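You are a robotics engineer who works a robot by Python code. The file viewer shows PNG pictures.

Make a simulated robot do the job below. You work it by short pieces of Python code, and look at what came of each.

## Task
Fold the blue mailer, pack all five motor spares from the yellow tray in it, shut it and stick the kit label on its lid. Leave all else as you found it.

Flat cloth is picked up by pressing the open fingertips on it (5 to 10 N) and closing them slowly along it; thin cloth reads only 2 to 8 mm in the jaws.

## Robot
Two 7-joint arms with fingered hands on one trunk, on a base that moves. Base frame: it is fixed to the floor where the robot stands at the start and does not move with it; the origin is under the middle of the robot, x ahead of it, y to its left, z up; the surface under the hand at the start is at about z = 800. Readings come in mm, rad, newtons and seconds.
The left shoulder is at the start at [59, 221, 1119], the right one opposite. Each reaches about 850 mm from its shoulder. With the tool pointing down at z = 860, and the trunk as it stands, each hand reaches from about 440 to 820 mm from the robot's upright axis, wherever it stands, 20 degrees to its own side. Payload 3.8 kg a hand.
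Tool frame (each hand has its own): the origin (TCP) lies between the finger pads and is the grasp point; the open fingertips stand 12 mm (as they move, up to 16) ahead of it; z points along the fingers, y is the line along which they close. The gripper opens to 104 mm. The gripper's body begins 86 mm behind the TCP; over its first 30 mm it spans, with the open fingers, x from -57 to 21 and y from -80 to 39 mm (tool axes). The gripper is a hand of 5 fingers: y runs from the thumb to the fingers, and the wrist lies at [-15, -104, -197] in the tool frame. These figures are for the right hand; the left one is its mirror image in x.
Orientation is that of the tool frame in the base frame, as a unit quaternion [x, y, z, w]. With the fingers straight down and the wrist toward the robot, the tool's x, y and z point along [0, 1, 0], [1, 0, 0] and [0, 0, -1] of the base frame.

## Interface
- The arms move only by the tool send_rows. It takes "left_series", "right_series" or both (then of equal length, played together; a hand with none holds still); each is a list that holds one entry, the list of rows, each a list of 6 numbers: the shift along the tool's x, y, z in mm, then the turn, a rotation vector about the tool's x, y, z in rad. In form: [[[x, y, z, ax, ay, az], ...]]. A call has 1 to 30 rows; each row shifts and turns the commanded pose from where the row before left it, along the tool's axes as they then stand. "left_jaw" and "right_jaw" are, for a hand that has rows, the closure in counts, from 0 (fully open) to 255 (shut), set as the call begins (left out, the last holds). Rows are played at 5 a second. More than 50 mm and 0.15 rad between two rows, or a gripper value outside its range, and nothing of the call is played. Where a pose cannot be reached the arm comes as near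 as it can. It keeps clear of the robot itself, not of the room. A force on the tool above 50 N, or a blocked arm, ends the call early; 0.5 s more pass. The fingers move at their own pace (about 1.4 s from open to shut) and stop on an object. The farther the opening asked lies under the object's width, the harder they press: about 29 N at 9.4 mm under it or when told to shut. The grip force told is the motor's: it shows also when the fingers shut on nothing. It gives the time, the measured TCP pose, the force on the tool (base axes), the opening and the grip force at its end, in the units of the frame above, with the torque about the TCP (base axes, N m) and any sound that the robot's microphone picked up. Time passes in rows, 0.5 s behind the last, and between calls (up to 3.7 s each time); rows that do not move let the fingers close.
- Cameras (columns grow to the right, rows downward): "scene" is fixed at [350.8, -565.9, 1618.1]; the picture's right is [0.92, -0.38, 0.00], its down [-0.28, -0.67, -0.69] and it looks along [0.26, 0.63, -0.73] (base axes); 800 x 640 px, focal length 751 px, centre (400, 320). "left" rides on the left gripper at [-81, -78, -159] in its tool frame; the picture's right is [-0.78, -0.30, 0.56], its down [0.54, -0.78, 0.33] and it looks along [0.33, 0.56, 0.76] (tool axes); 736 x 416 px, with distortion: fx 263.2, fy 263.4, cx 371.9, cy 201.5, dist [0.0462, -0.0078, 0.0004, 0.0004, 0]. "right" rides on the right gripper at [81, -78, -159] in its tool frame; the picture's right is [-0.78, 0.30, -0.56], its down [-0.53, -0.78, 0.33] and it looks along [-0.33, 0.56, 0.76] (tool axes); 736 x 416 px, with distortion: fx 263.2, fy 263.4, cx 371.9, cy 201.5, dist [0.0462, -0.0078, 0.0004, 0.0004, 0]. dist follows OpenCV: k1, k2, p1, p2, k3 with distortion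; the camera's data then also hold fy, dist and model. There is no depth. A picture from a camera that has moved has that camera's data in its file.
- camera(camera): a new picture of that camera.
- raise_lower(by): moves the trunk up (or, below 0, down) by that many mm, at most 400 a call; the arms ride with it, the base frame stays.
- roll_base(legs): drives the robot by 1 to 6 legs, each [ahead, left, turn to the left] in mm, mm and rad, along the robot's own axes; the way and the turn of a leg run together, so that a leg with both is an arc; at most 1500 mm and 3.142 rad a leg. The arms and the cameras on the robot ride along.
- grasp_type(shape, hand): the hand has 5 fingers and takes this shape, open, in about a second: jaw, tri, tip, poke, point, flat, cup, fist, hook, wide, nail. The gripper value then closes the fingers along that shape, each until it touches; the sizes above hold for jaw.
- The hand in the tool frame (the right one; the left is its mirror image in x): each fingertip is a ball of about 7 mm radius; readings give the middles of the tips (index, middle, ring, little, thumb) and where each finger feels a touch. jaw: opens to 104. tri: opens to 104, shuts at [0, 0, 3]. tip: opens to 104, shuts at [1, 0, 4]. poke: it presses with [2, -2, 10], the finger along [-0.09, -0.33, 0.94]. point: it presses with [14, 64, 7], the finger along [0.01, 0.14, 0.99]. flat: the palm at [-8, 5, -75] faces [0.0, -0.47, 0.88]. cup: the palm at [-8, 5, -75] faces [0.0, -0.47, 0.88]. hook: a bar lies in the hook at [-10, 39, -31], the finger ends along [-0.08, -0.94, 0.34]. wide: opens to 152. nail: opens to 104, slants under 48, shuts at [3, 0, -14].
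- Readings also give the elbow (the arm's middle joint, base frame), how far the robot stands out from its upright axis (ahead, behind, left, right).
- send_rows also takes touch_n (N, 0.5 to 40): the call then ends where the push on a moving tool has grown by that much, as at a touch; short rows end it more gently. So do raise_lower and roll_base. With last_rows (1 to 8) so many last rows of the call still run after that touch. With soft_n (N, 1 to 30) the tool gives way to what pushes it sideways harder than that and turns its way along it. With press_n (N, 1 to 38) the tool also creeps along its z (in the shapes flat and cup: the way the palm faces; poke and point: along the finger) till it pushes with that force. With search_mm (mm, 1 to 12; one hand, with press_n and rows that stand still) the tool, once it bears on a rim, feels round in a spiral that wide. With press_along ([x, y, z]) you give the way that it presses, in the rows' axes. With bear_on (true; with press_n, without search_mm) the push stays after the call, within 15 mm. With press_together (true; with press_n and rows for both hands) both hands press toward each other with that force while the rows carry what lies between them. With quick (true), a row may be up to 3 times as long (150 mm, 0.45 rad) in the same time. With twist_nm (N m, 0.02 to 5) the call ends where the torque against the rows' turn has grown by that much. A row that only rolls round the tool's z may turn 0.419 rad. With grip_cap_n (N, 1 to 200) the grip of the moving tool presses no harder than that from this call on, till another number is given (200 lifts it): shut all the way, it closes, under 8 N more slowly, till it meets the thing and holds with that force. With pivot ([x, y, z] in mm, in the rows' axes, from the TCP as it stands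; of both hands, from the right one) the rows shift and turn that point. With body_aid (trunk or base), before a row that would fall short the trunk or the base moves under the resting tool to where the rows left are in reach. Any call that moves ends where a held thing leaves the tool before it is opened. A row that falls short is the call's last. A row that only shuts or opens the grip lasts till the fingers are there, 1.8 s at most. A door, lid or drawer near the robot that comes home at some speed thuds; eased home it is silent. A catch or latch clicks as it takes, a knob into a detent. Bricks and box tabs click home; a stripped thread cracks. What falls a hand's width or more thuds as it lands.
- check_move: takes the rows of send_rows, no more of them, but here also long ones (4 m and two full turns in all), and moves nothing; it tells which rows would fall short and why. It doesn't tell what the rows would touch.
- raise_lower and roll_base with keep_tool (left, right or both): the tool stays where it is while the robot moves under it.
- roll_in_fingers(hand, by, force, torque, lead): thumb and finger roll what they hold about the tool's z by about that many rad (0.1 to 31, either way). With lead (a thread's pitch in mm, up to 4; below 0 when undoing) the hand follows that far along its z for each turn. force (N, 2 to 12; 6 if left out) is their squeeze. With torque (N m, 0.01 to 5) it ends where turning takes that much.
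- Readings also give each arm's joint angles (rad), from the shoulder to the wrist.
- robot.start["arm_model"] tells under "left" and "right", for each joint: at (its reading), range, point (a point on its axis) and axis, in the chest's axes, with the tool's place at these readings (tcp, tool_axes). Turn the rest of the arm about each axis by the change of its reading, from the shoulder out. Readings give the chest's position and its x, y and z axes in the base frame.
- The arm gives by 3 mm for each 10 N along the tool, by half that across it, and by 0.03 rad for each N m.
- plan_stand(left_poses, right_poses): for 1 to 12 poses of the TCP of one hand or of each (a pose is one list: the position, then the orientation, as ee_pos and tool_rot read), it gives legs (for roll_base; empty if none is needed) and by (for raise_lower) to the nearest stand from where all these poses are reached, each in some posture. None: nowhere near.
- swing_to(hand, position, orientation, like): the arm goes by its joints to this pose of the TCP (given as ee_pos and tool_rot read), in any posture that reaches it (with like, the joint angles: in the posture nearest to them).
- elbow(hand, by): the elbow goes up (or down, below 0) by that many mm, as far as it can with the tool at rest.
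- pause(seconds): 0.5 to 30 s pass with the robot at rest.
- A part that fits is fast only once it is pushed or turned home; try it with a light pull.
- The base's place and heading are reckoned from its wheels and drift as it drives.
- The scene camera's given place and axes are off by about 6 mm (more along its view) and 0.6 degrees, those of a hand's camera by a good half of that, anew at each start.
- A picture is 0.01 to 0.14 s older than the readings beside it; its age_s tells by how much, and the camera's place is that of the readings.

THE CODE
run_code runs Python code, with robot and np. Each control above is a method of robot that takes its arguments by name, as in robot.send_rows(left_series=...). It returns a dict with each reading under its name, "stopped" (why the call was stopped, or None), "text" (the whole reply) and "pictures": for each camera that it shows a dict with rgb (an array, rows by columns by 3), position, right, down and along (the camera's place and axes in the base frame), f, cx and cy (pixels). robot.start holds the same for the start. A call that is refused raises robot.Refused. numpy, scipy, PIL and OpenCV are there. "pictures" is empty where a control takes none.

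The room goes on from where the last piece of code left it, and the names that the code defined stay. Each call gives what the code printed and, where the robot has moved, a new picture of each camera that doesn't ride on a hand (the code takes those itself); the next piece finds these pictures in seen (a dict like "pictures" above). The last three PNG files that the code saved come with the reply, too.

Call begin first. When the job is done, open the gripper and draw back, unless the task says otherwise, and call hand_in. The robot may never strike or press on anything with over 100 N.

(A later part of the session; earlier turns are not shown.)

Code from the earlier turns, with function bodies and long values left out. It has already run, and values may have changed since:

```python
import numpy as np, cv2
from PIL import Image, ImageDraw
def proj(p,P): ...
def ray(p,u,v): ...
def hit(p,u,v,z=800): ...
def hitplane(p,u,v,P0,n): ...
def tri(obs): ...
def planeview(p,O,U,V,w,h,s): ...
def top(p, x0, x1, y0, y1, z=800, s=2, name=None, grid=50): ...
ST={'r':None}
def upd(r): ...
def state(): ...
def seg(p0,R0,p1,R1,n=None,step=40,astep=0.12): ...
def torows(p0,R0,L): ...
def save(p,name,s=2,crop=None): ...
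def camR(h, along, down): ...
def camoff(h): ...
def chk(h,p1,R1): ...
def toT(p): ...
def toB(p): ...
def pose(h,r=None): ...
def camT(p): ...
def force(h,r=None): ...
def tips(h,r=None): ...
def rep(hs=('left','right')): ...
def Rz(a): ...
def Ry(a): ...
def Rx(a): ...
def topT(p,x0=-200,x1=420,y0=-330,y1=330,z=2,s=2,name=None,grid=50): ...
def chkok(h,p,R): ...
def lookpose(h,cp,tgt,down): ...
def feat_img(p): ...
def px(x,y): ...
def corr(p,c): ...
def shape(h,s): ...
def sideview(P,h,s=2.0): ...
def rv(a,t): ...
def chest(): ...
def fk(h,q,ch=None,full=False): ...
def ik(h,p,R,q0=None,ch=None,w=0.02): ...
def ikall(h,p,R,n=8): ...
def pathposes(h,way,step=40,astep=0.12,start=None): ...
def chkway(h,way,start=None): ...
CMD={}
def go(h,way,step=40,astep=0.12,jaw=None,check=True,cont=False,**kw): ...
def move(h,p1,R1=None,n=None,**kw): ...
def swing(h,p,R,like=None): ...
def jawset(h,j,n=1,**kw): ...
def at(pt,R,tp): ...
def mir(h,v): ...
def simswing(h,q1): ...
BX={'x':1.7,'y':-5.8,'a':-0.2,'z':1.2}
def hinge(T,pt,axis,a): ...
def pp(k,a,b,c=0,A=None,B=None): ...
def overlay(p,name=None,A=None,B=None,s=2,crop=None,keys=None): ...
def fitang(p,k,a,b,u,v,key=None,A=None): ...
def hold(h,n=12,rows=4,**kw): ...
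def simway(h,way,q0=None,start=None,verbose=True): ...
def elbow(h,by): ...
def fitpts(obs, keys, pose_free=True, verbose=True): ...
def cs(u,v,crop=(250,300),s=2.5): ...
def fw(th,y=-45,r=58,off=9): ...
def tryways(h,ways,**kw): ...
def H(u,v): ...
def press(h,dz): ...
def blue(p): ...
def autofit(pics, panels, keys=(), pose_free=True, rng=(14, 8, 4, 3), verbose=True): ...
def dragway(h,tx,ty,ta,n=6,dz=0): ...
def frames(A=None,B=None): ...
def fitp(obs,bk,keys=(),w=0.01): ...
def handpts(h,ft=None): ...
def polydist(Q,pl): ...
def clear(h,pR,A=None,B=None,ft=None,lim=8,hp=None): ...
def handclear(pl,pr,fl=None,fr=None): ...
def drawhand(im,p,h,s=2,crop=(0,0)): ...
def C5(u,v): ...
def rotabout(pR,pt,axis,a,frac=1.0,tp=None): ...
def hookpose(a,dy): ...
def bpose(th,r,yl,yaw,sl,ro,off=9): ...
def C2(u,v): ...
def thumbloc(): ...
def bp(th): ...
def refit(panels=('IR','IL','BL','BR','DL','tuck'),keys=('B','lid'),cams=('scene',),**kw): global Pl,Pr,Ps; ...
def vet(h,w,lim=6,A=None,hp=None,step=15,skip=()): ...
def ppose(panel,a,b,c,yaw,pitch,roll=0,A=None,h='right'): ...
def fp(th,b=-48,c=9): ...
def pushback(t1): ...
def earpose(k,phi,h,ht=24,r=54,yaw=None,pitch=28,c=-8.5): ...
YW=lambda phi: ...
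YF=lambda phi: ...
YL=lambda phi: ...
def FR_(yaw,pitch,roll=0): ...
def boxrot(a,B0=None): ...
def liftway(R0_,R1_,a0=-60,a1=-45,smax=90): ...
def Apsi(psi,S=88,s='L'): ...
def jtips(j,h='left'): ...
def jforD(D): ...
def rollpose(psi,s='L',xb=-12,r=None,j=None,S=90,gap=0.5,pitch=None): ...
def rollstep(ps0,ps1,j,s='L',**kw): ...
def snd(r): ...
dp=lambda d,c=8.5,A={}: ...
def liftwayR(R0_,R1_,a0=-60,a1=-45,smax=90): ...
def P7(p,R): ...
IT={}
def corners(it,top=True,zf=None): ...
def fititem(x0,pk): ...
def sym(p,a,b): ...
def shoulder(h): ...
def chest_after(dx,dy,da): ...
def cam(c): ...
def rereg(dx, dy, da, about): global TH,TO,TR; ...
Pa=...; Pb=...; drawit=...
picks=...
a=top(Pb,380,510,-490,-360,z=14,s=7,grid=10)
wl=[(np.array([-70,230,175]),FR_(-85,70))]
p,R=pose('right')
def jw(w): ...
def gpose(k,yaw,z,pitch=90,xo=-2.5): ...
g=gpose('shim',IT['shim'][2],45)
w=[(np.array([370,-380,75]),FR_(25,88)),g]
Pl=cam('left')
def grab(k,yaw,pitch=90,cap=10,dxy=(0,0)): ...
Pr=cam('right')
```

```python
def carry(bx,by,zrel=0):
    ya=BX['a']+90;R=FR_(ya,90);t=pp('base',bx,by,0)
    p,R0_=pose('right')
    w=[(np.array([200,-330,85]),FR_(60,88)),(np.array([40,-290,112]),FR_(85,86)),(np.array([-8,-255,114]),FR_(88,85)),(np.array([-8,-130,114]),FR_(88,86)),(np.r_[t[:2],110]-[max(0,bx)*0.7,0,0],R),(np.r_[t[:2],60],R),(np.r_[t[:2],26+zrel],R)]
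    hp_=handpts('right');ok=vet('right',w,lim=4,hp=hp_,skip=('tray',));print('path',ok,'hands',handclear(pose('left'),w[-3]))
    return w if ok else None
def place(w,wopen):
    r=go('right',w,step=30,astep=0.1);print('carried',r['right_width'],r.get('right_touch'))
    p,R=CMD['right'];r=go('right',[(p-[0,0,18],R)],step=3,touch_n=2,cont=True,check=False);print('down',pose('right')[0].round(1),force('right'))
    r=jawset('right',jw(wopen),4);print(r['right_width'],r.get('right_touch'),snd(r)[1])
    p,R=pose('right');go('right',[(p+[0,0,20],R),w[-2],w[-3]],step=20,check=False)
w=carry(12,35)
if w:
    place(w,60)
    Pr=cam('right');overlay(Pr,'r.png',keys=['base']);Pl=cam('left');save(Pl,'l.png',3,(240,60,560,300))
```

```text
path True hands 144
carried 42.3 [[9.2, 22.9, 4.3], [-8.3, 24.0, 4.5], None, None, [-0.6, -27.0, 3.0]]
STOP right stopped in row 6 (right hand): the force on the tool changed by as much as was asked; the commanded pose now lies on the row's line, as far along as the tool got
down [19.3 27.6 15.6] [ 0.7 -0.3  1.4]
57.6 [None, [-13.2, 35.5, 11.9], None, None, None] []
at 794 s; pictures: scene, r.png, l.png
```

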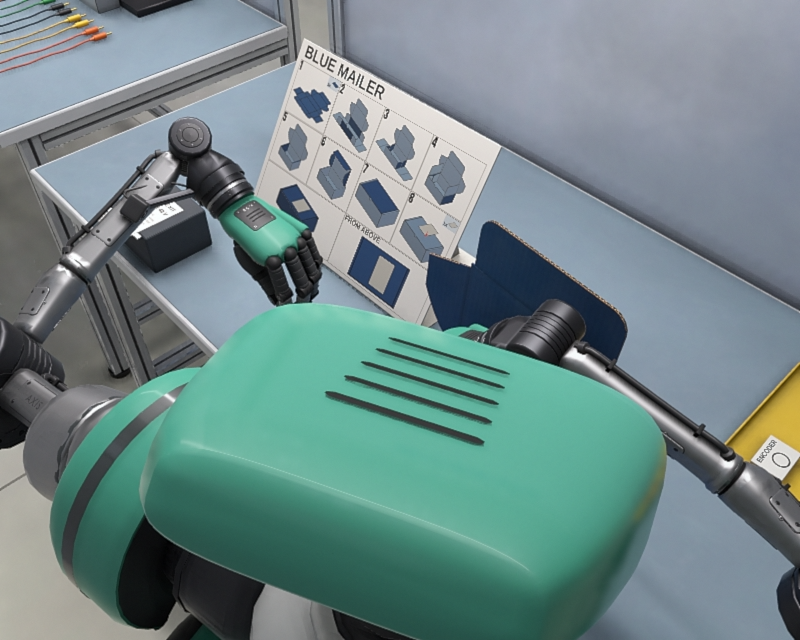

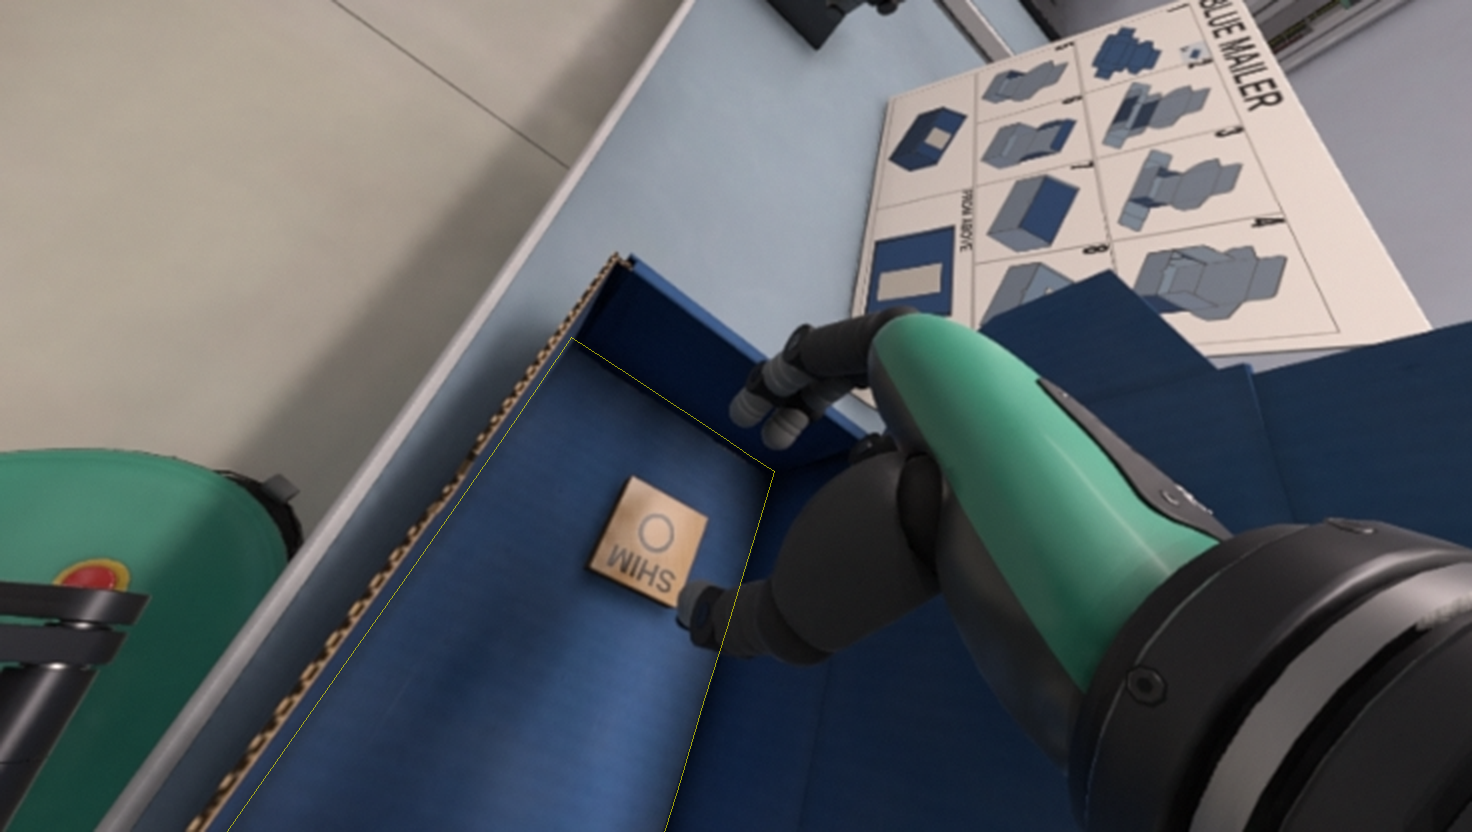

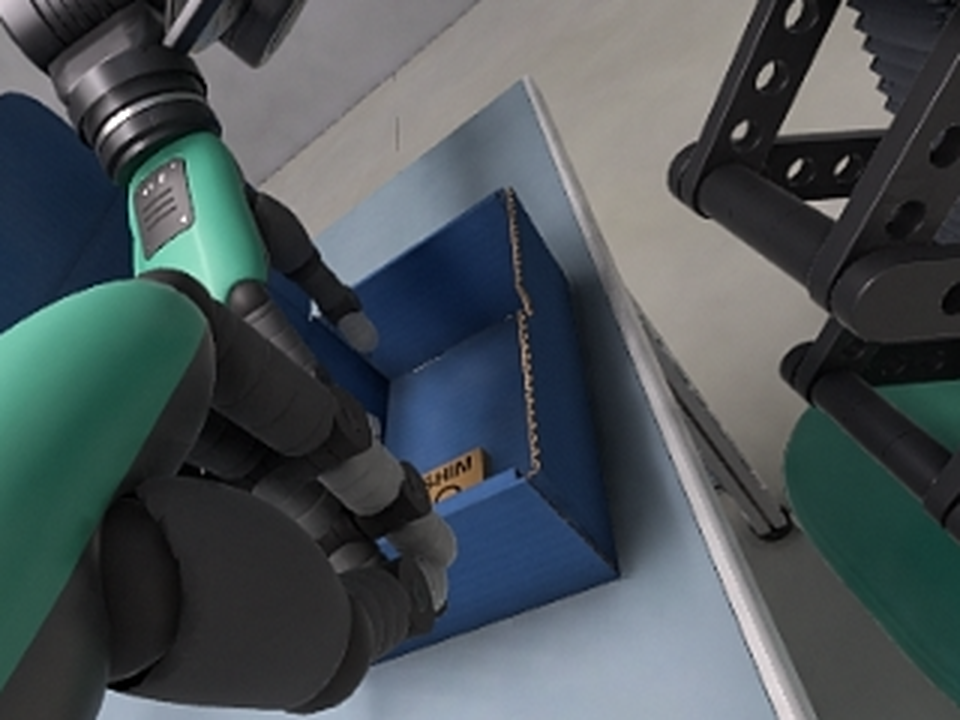

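```python
def back(k,yaw,wopen,pitch=90):
    g=gpose(k,yaw,50,pitch,0)
    w=[(np.array([-8,-130,114]),FR_(88,86)),(np.array([-8,-255,114]),FR_(88,85)),(np.array([40,-290,112]),FR_(85,86)),(np.array([200,-330,85]),FR_(60,88)),(g[0]+[0,0,20],g[1]),g]
    ok=vet('right',w,lim=4,hp=handpts('right'));ok2=chkway('right',w+[gpose(k,yaw,12,pitch,0)]);print(ok,ok2)
    if ok and ok2[0]: go('right',w,jaw=jw(wopen));return True
if back('enc',IT['enc'][2],68):
    Pr=cam('right');drawit(Pr,'r0.png',4,(240,120,500,330))
    grab('enc',IT['enc'][2]);Pr=cam('right');save(Pr,'r.png',4,(240,120,500,330))
```

```text
True (True, 'every row is in reach')
STOP right stopped in row 5 (right hand): the force on the tool changed by as much as was asked; the commanded pose now lies on the row's line, as far along as the tool got
touch [ 310.9 -271.5   15.7] [-0.3  0.8  0.7] [[350.3, -261.3, 11.8], [352.1, -278.7, 11.1], [270.2, -272.5, 12.8]] [None, [-11.9, 41.6, 11.9], None, None, None]
grip 50.6 10.3 [ 0.1 -0.1  1.1] [[9.3, 29.6, 4.4], [-9.1, 27.3, 3.8], None, None, [-0.1, -28.1, 3.7]]
lift 50.3 [-0.5  0.3 -0.3] [[8.8, 28.2, 4.3], [-8.1, 27.7, 3.5], None, None, [0.1, -28.3, 3.1]] []
at 806 s; pictures: scene, r0.png, r.png
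```

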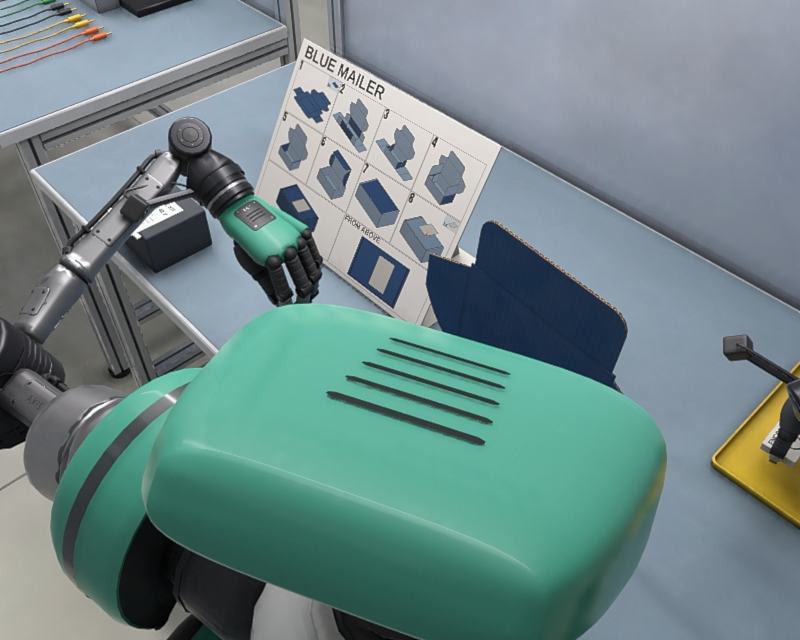

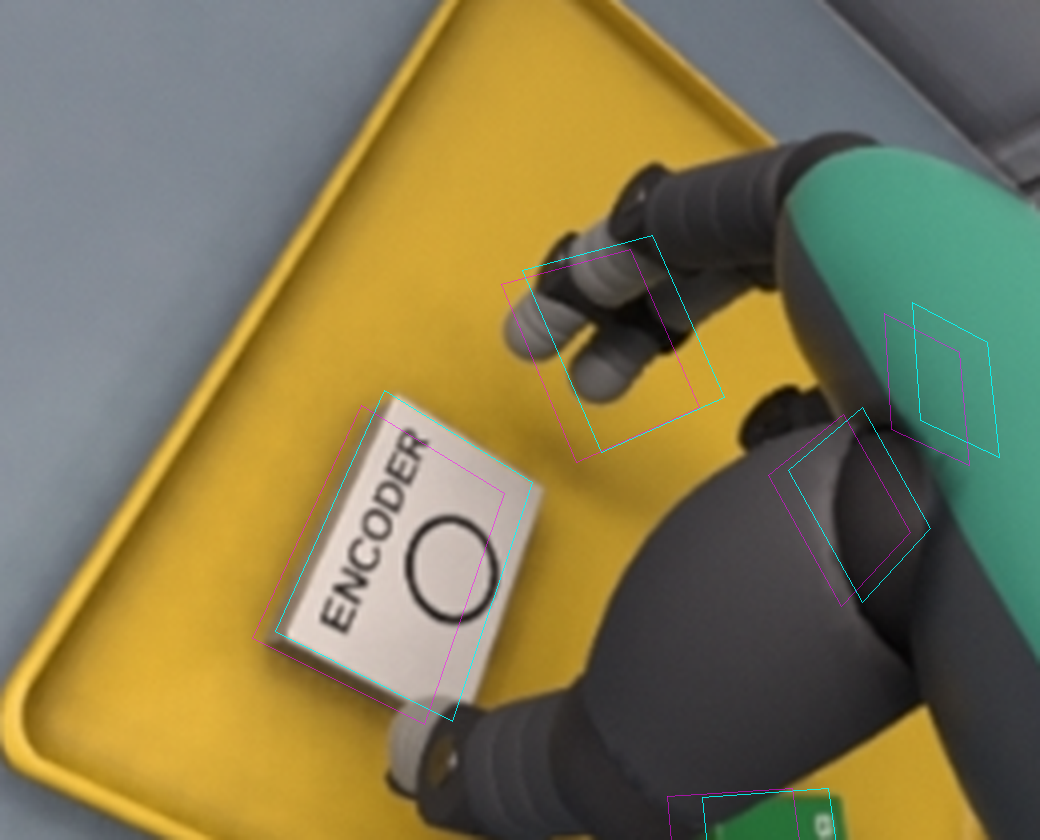

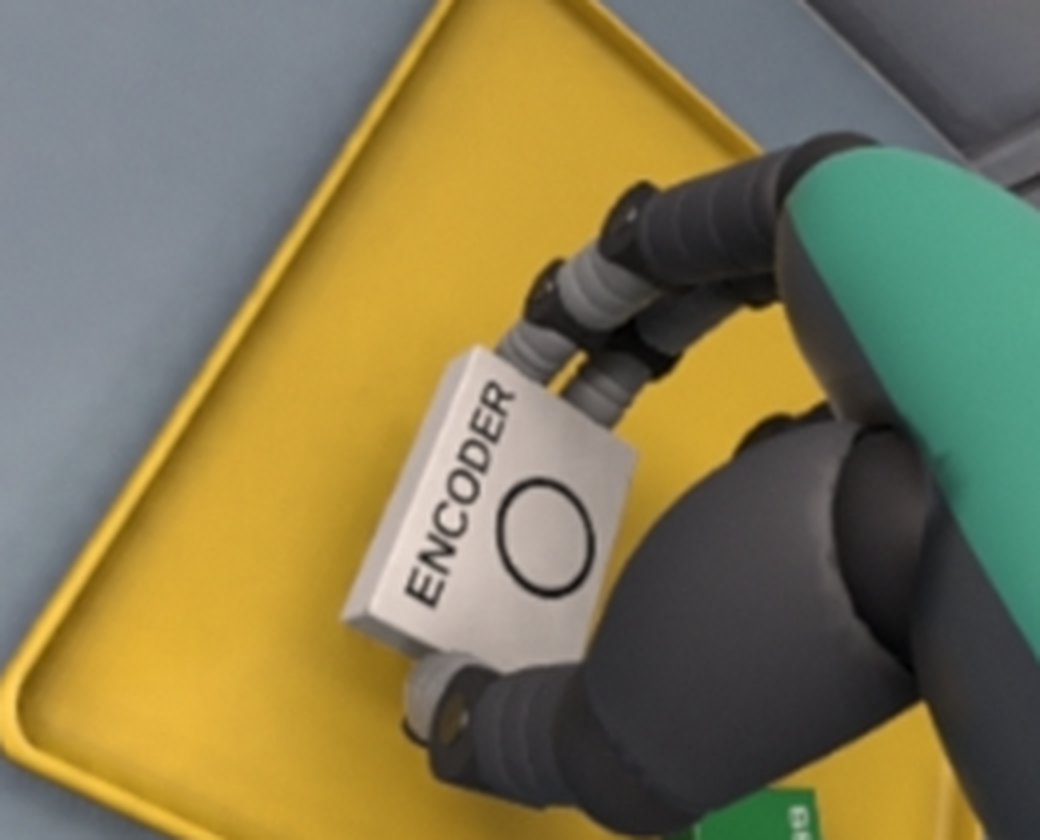

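```python
w=carry(11,-44)
if w:
    place(w,65)
    Pr=cam('right');overlay(Pr,'r0.png',keys=['base'])
    if back('seal',IT['seal'][2],54,pitch=88):
        Pr=cam('right');drawit(Pr,'r.png',4,(240,120,500,330));rep('right')
```

```text
path True hands 212
carried 50.3 [[9.1, 26.6, 4.0], [-9.4, 26.8, 3.9], None, None, [-0.3, -27.5, 3.4]]
STOP right stopped in row 5 (right hand): the force on the tool changed by as much as was asked; the commanded pose now lies on the row's line, as far along as the tool got
down [  8.  -51.9  14.6] [-0.3 -0.5  1.9]
65.7 [None, [-12.4, 40.1, 12.4], None, None, None] []
True (True, 'every row is in reach')
right p [ 400.9 -399.4   50.9] F [ 0.5  0.1 -0.4] w 53.8 g 0.2 q [ 1.5   0.53 -1.03  0.45  1.7  -1.2  -1.09] elb [  26. -490.  263.]
   tips [[412.1, -366.0, 48.4], [426.5, -374.3, 47.6], [417.3, -420.1, 105.2], [427.9, -427.2, 112.4], [383.1, -429.1, 46.3]]
at 823 s; pictures: scene, r0.png, r.png
```

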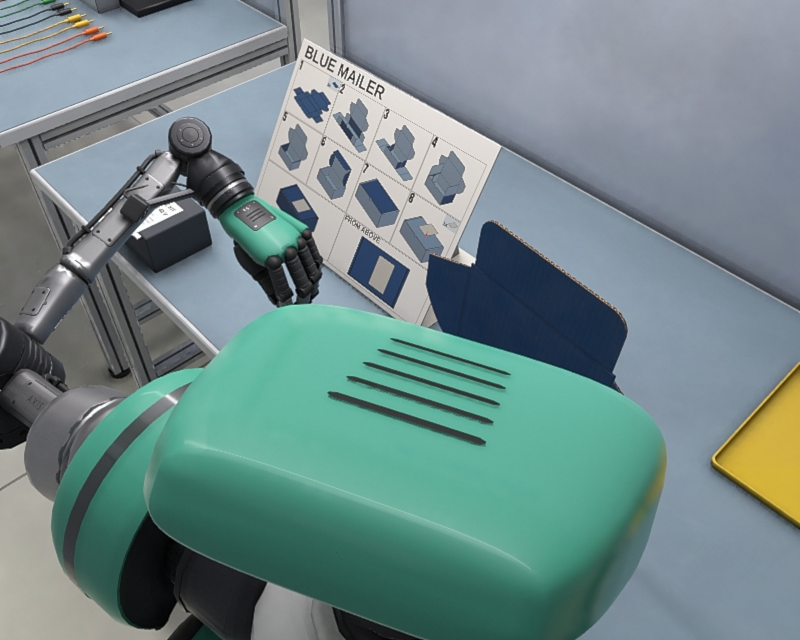

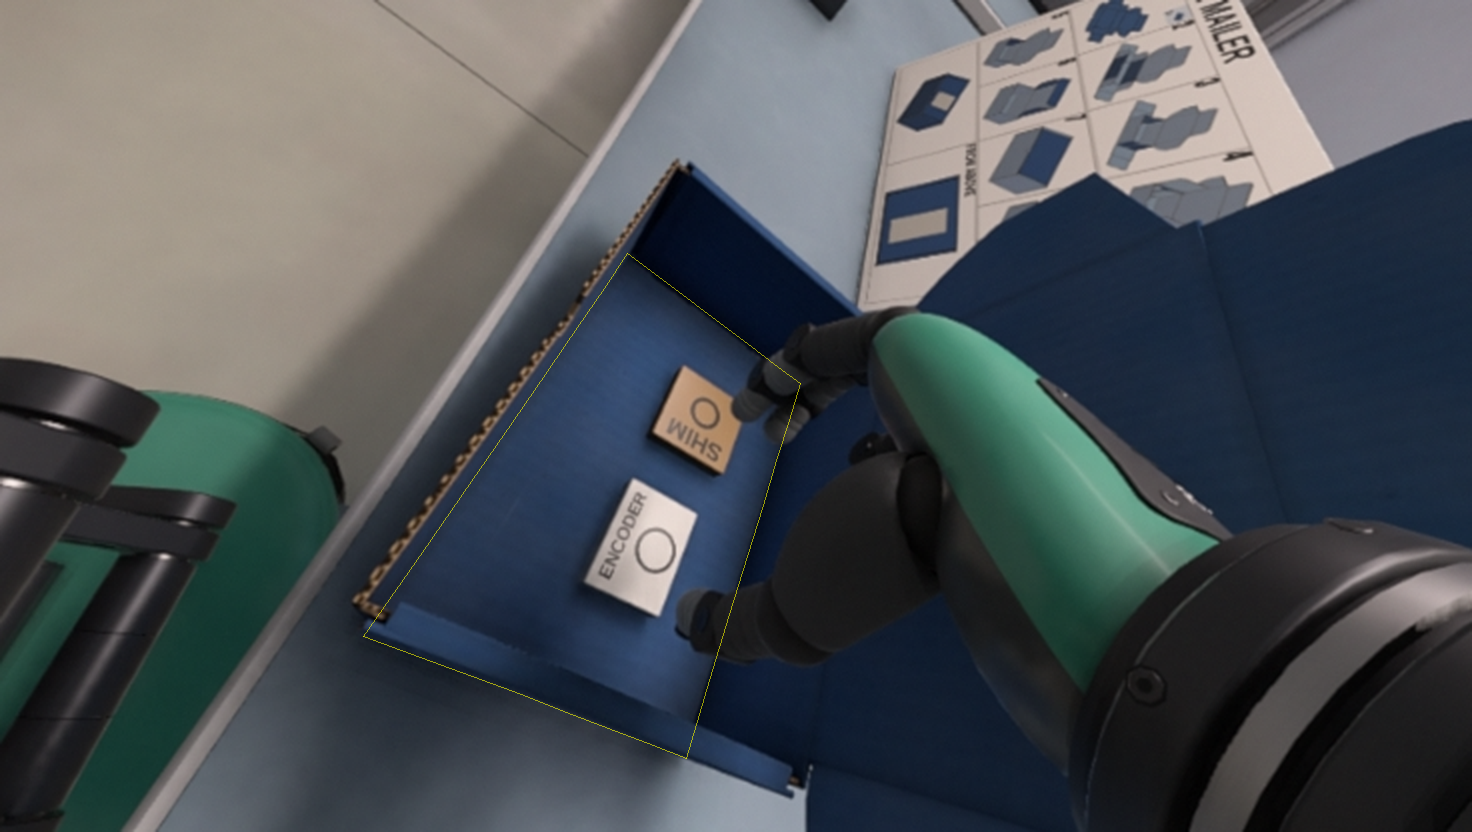

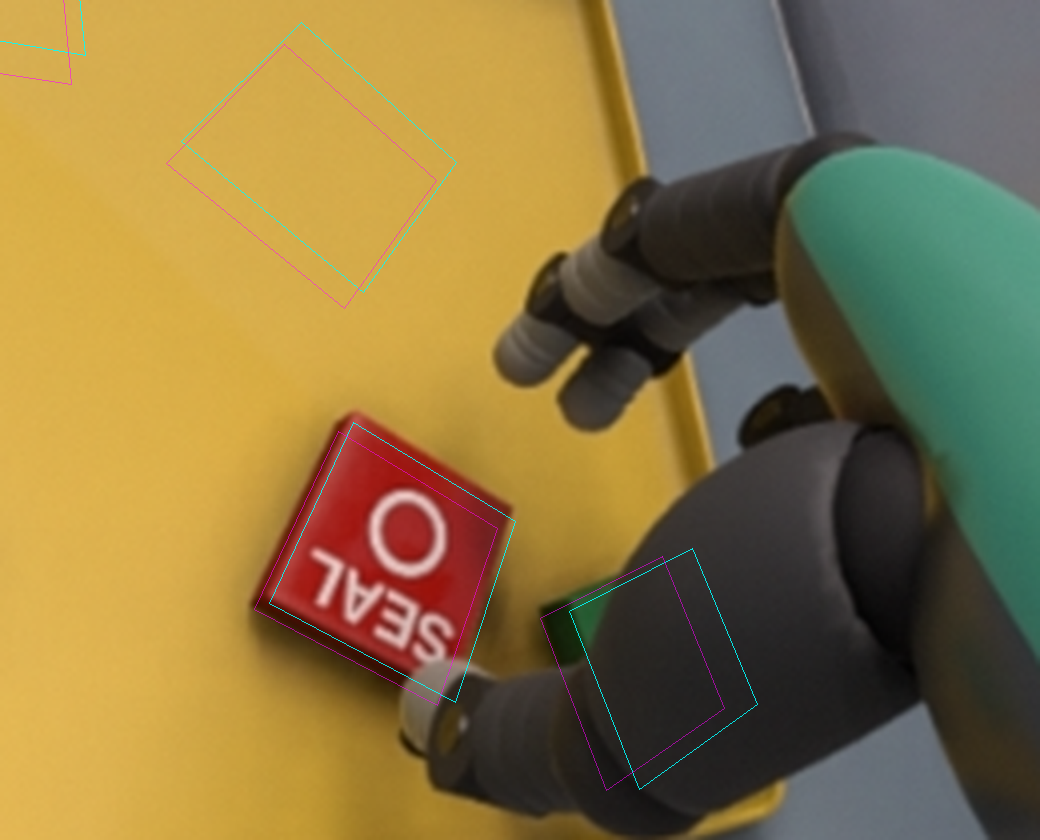

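```python
grab('seal',IT['seal'][2],pitch=88,dxy=(-1,1));Pr=cam('right');save(Pr,'r.png',4,(240,120,500,330))
```

```text
STOP right stopped in row 4 (right hand): the force on the tool changed by as much as was asked; the commanded pose now lies on the row's line, as far along as the tool got
touch [ 398.1 -398.1   17.8] [0.6 0.3 1.1] [[409.3, -364.7, 15.4], [423.8, -373.1, 14.7], [379.7, -428.6, 12.9]] [None, None, None, None, [4.0, -39.7, 11.6]]
grip 38.2 9.7 [-0.  -0.1  1.2] [[9.0, 21.3, 4.3], [-7.7, 20.2, 4.0], None, None, [-0.4, -24.2, 4.1]]
lift 37.8 [ 0.3 -0.9 -0.1] [[9.1, 20.9, 3.9], [-9.2, 20.8, 4.0], None, None, [-0.4, -23.4, 3.1]] []
at 829 s; pictures: scene, r.png
```

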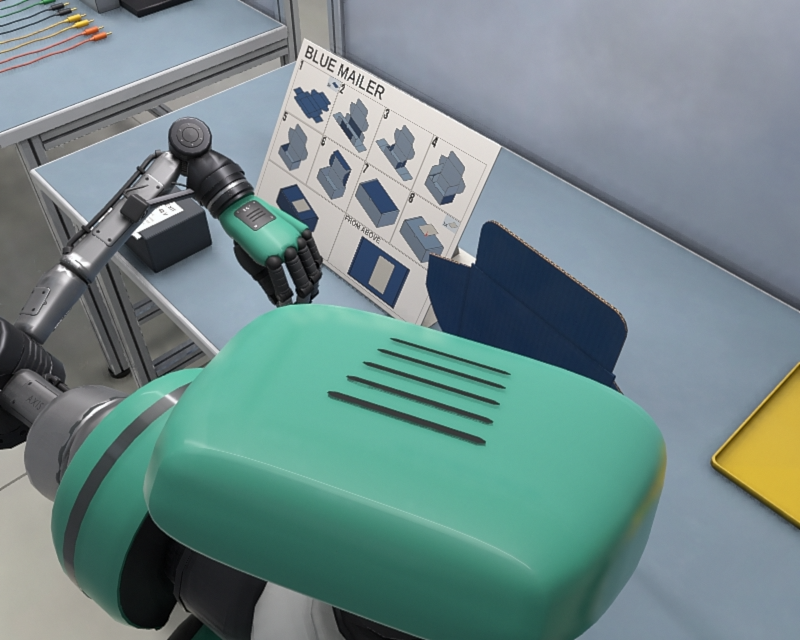

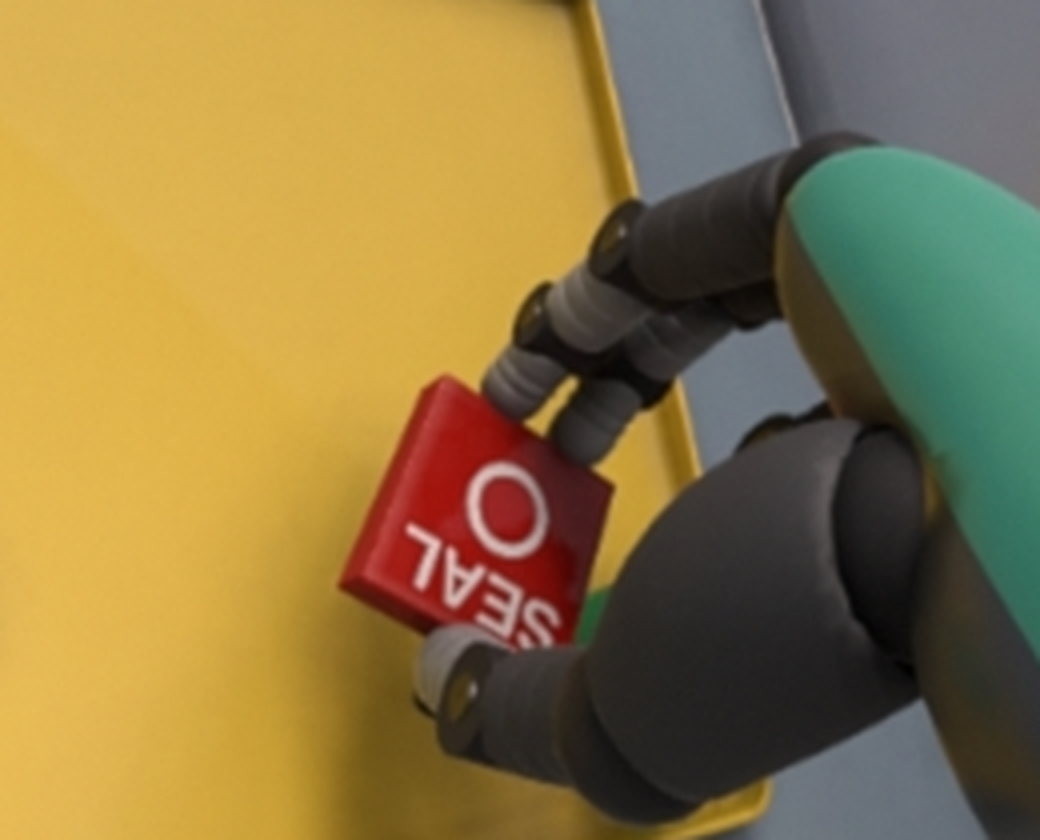

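```python
w=carry(12,35,zrel=11)
if w:
    place(w,53)
    Pr=cam('right');save(Pr,'r0.png',3,(160,80,520,400))
    for yaw in(IT['b1'][2],IT['b1'][2]-90,IT['b1'][2]+90):
        g=gpose('b1',yaw,15,90,0);print(yaw,np.round(ik('right',*g,[1.2,0.8,-1,1.5,1,-1,0.])[1:],2),(jtips(jw(52),'right')[[0,1,4]]@g[1].T+g[0]).round().tolist())
```

```text
path True hands 144
carried 36.6 [[9.1, 20.2, 3.8], [-8.5, 19.9, 3.6], None, None, [-0.9, -23.9, 3.0]]
STOP right stopped in row 5 (right hand): the force on the tool changed by as much as was asked; the commanded pose now lies on the row's line, as far along as the tool got
down [21.4 32.7 27.8] [ 0.3 -0.6  0.1]
53.3 None []
25.324139263875768 [0.   0.84] [[311.0, -369.0, 11.0], [318.0, -384.0, 11.0], [255.0, -403.0, 12.0]]
-64.67586073612424 [0.05 0.35] [[304.0, -414.0, 11.0], [289.0, -422.0, 11.0], [270.0, -359.0, 12.0]]
115.32413926387576 [0.1  0.35] [[265.0, -362.0, 11.0], [281.0, -354.0, 11.0], [300.0, -418.0, 12.0]]
at 840 s; pictures: scene, r0.png
```

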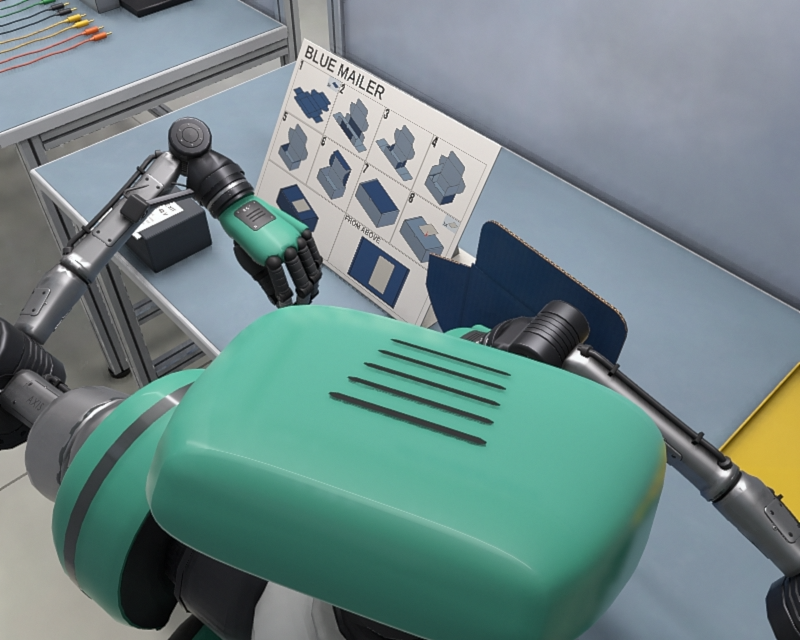

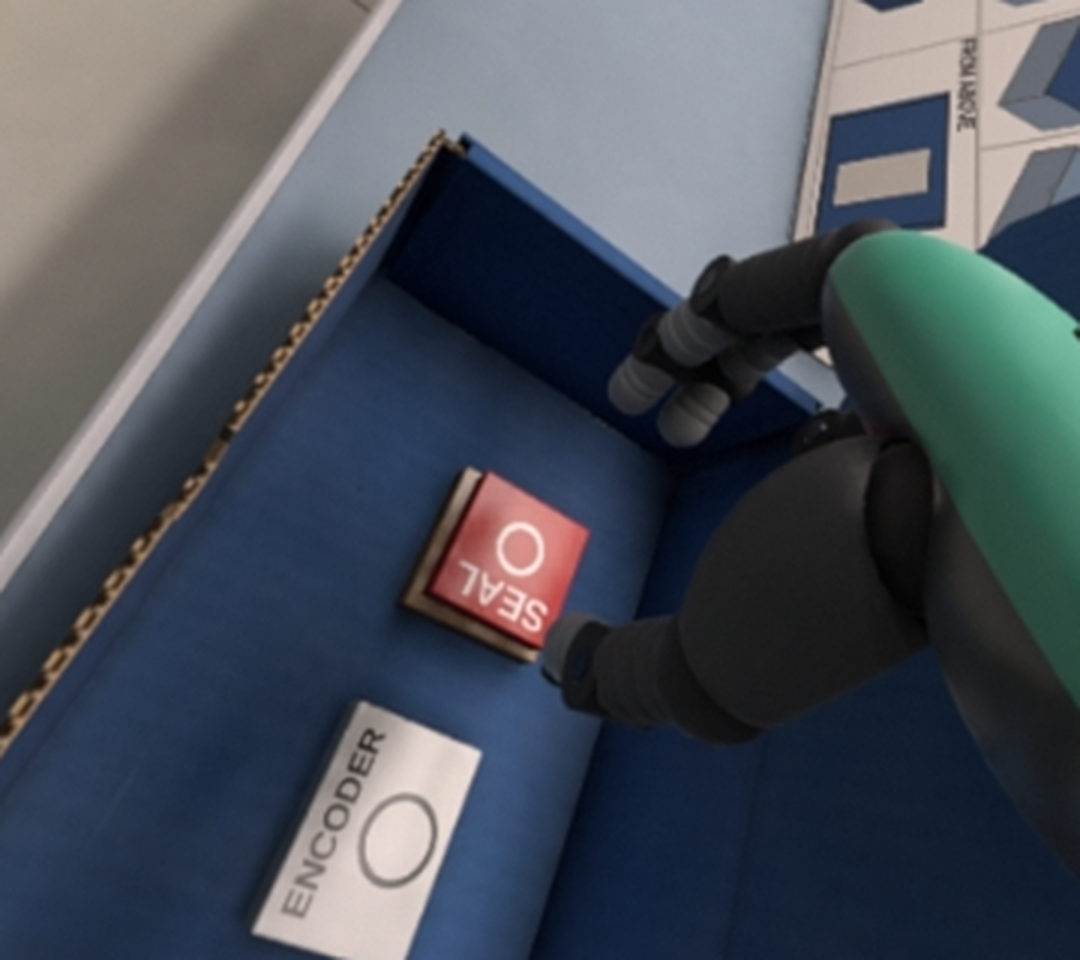

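```python
if back('b1',IT['b1'][2]+90,53):
    Pr=cam('right');drawit(Pr,'r0.png',4,(240,120,500,330))
    grab('b1',IT['b1'][2]+90);Pr=cam('right');save(Pr,'r.png',4,(240,120,500,330))
```

```text
True (True, 'every row is in reach')
STOP right stopped in row 5 (right hand): the force on the tool changed by as much as was asked; the commanded pose now lies on the row's line, as far along as the tool got
touch [ 286.1 -388.5   16.1] [ 0.1 -1.4  1.5] [[264.8, -362.5, 11.7], [280.3, -355.3, 12.1], [300.5, -420.5, 13.1]] [[12.5, 35.0, 11.6], [-13.1, 32.6, 11.4], None, None, None]
grip 37.9 10.0 [-0.1  0.2  1.4] [[8.6, 19.9, 3.4], [-9.2, 20.1, 3.8], None, None, [0.2, -23.1, 4.2]]
lift 37.6 [-0.3 -0.2  0.6] [[8.7, 20.6, 4.6], [-8.9, 20.3, 4.8], None, None, [-0.4, -21.8, 3.2]] []
at 851 s; pictures: scene, r0.png, r.png
```

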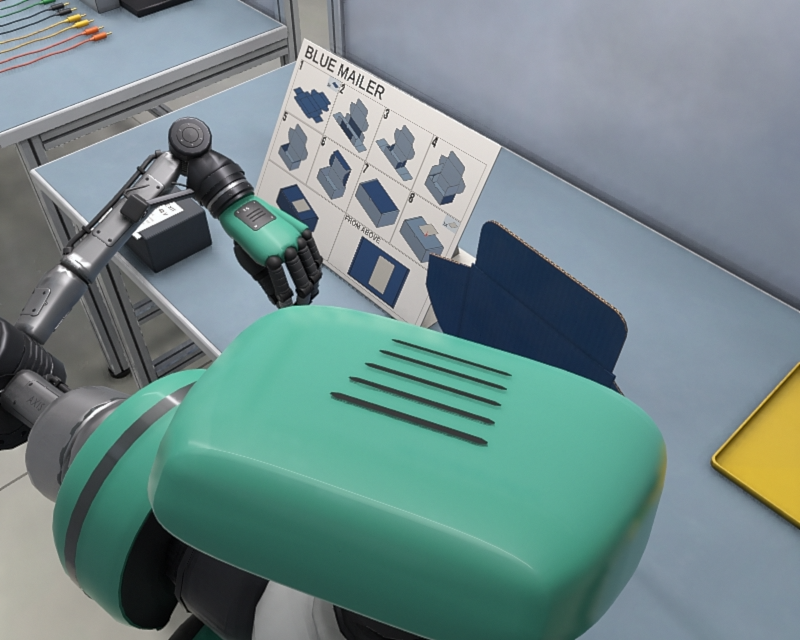

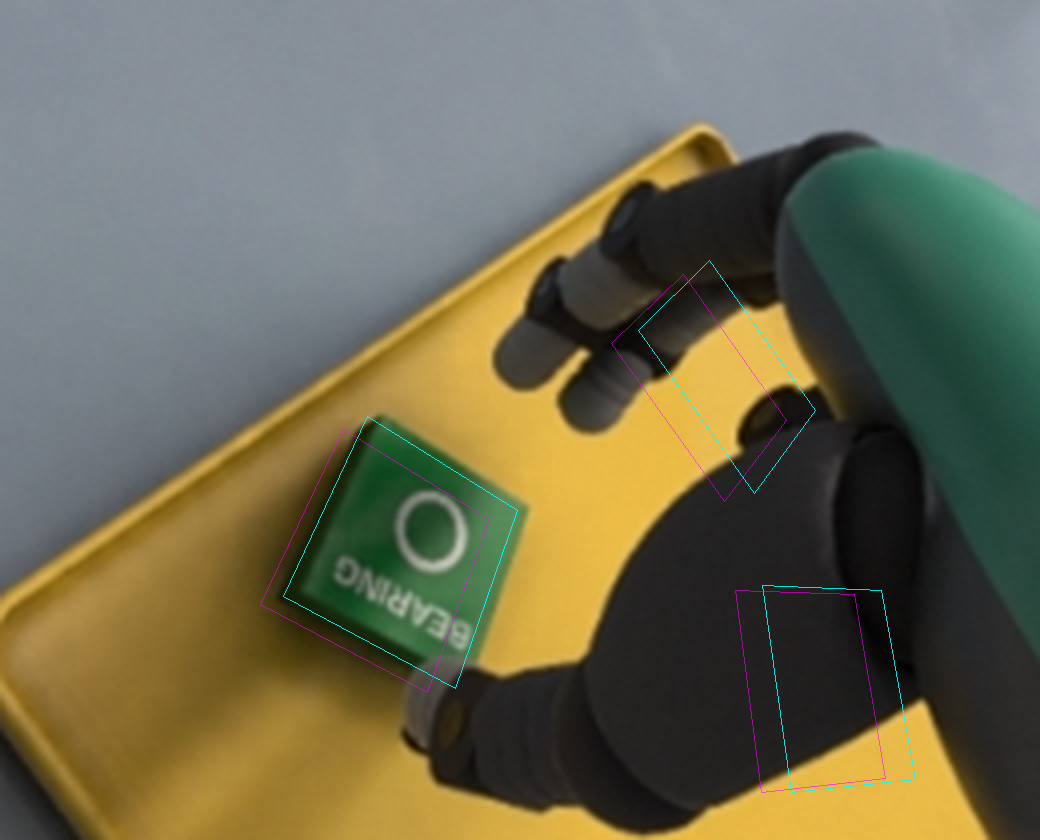

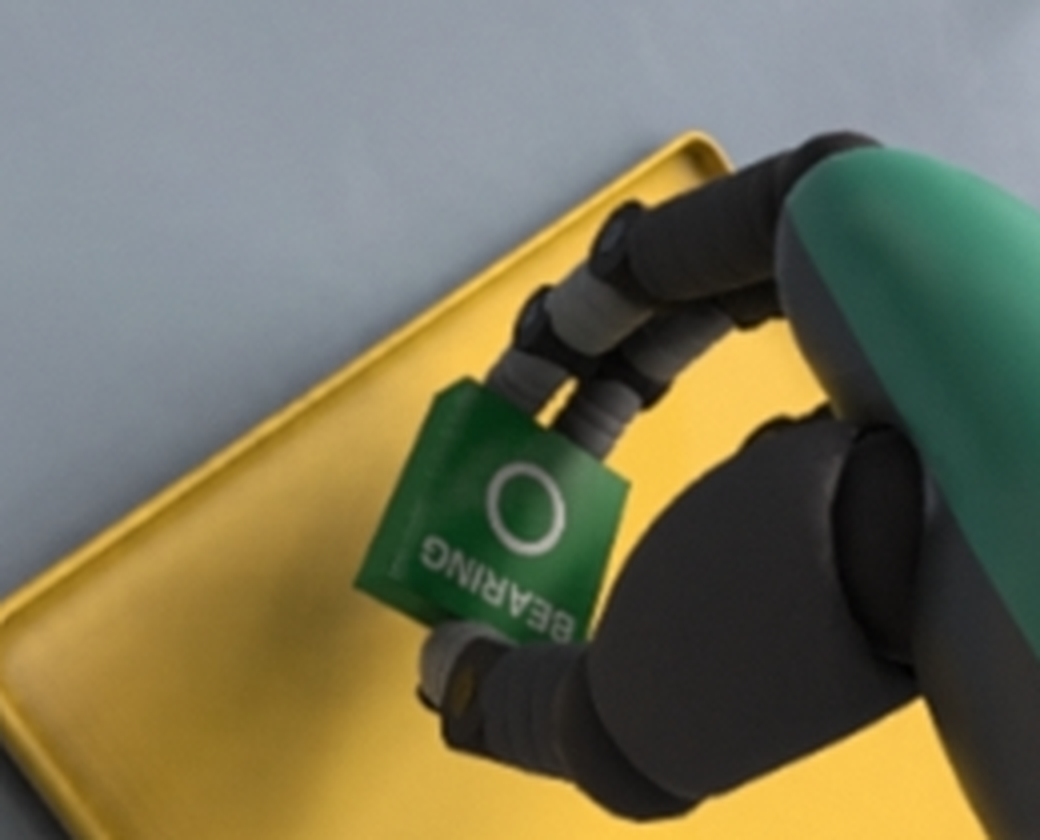

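```python
w=carry(-37,35)
if w:
    place(w,52)
    Pr=cam('right');save(Pr,'r0.png',3,(160,80,520,400))
    if back('b2',10,14,pitch=85):
        Pr=cam('right');drawit(Pr,'r.png',4,(240,120,500,330));rep('right')
```

```text
path True hands 129
carried 37.6 [[8.5, 19.5, 4.4], [-8.6, 20.2, 3.2], None, None, [0.1, -21.5, 3.1]]
STOP right stopped in row 6 (right hand): the force on the tool changed by as much as was asked; the commanded pose now lies on the row's line, as far along as the tool got
down [-30.8  32.4  14.4] [-0.9  0.7 -0.6]
51.9 None []
True (True, 'every row is in reach')
right p [ 465.  -429.4   48.3] F [-0.2 -0.9  0.2] w 14.8 g 0.0 q [ 1.42  0.57 -1.    0.68  1.09 -0.85  0.02] elb [  19. -504.  246.]
   tips [[477.6, -419.1, 45.4], [479.9, -436.1, 45.3], [457.4, -456.3, 101.9], [458.3, -467.7, 109.0], [450.7, -431.6, 44.5]]
at 869 s; pictures: scene, r0.png, r.png
```

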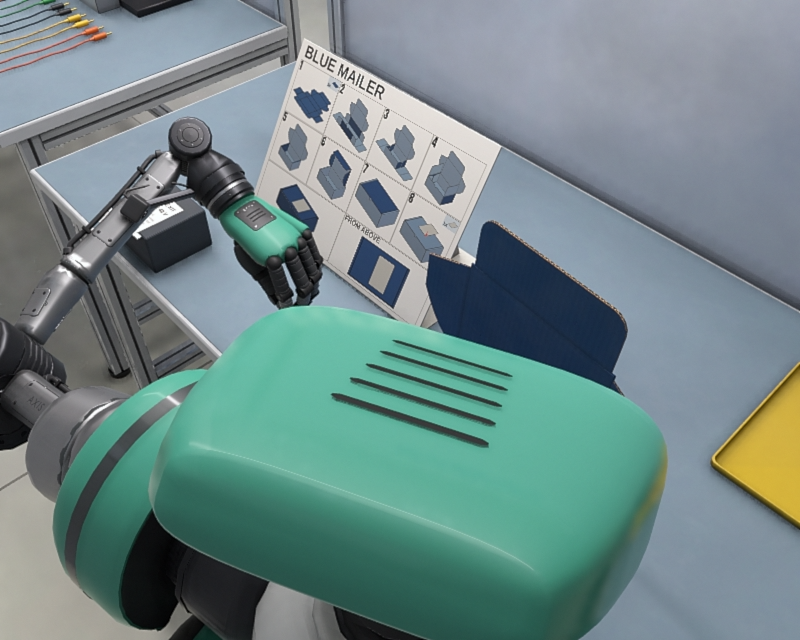

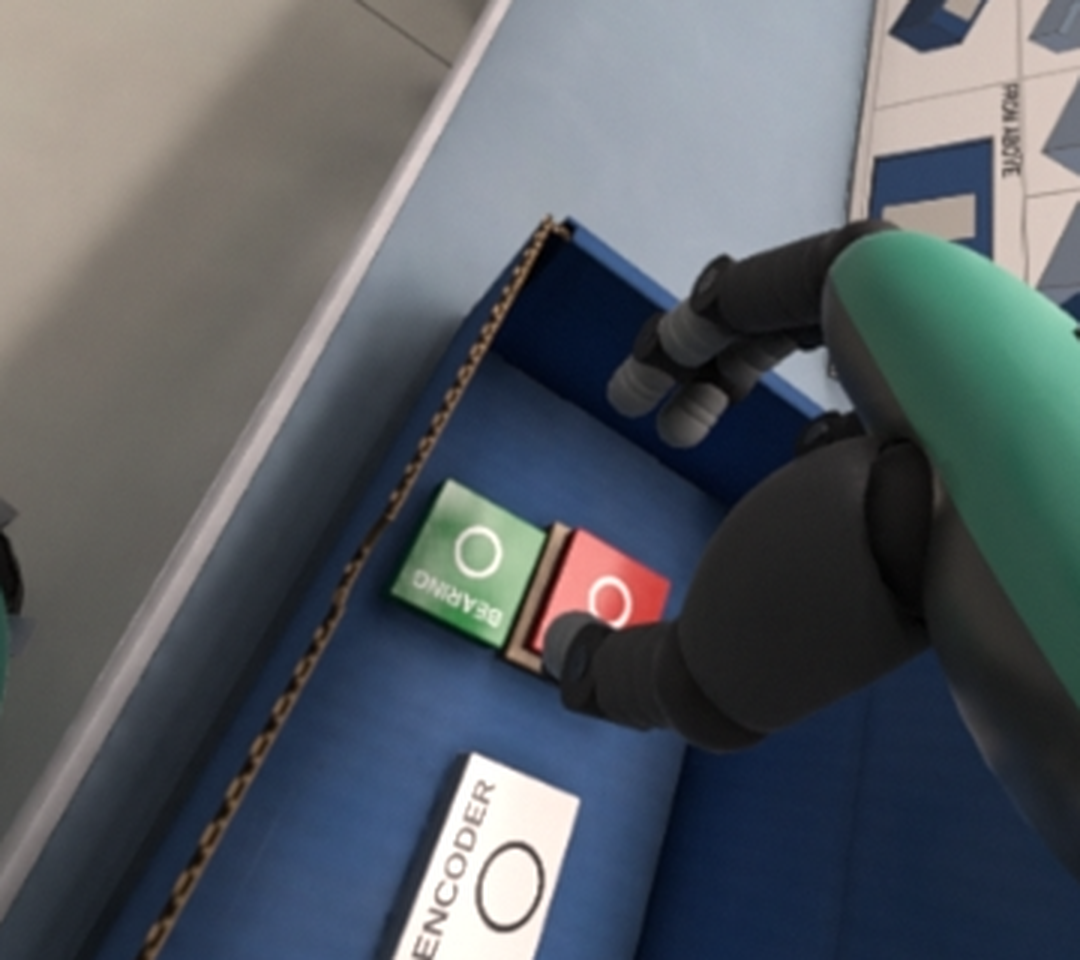

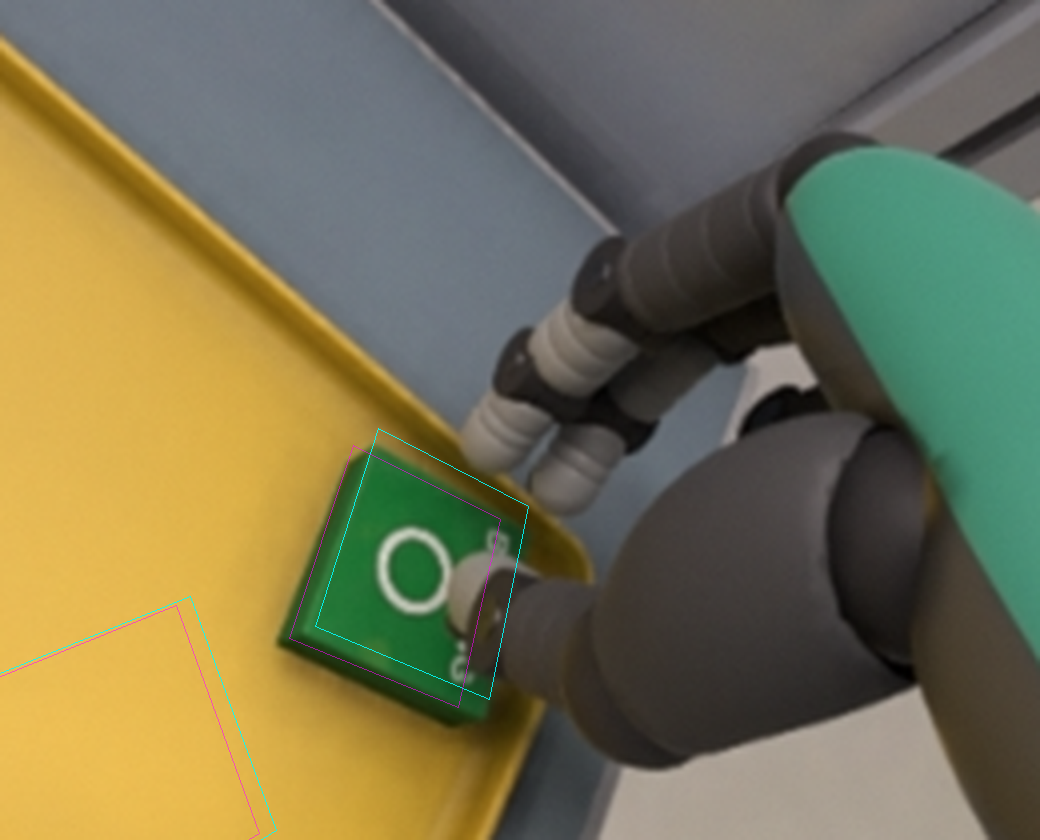

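```python
ZF=4.5
c4=lambda u,v:(2*(240+u/4),2*(120+v/4))
IT['b2'],e=fititem(IT['b2'],[(Pr,1,[c4(372,446),c4(308,645),c4(486,716)]),(Pr,0,[c4(353,454),c4(278,643),c4(455,727)])]+picks['b2']);print(IT['b2'].round(1),e)
g=gpose('b2',10,40,88,0)
go('right',[g],step=8,jaw=jw(8))
go('right',[(g[0]-[0,0,18],g[1])],step=3,touch_n=2,cont=True,check=False);rep('right')
p,R=pose('right')
go('right',[(p+[-25,22,0],R)],step=3,press_n=3,check=False);rep('right')
p,R=pose('right');go('right',[(p+[0,0,15],R),(p+[10,-15,30],R)],step=10,check=False)
Pr=cam('right');drawit(Pr,'r.png',4,(240,120,500,330))
```

```text
[ 459.9 -428.8   14.4   43.4   40.3   16.8] 2.8383868372733048
STOP right stopped in row 5 (right hand): the force on the tool changed by as much as was asked; the commanded pose now lies on the row's line, as far along as the tool got
right p [ 459.3 -426.7   30.7] F [ 0.4 -0.   1. ] w 8.0 g 0.1 q [ 1.43  0.52 -1.    0.58  1.09 -0.88 -0.02] elb [  26. -485.  245.]
   tips [[469.3, -417.1, 27.4], [471.3, -434.3, 27.1], [454.9, -452.4, 85.2], [456.2, -464.7, 91.6], [447.7, -428.6, 27.6]]
    stopped in row 5 (right hand): the force on the tool changed by as much as was asked; the commanded pose now lies on the row's line, as far along as the tool got {'right_touch': [None, None, None, None, [2.9, -16.1, 12.8]]}
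right p [ 434.6 -403.7   28. ] F [ 0.6 -0.6  3.1] w 10.6 g 0.0 q [ 1.35  0.64 -1.02  0.89  1.   -0.92  0.2 ] elb [   7. -519.  229.]
   tips [[444.6, -394.1, 24.8], [446.6, -411.3, 24.4], [429.9, -429.4, 82.5], [431.2, -441.6, 88.9], [423.0, -405.5, 24.9]]
    None {'right_touch': [None, [-13.1, 8.4, 11.9], None, None, None]}
at 876 s; pictures: scene, r.png
```

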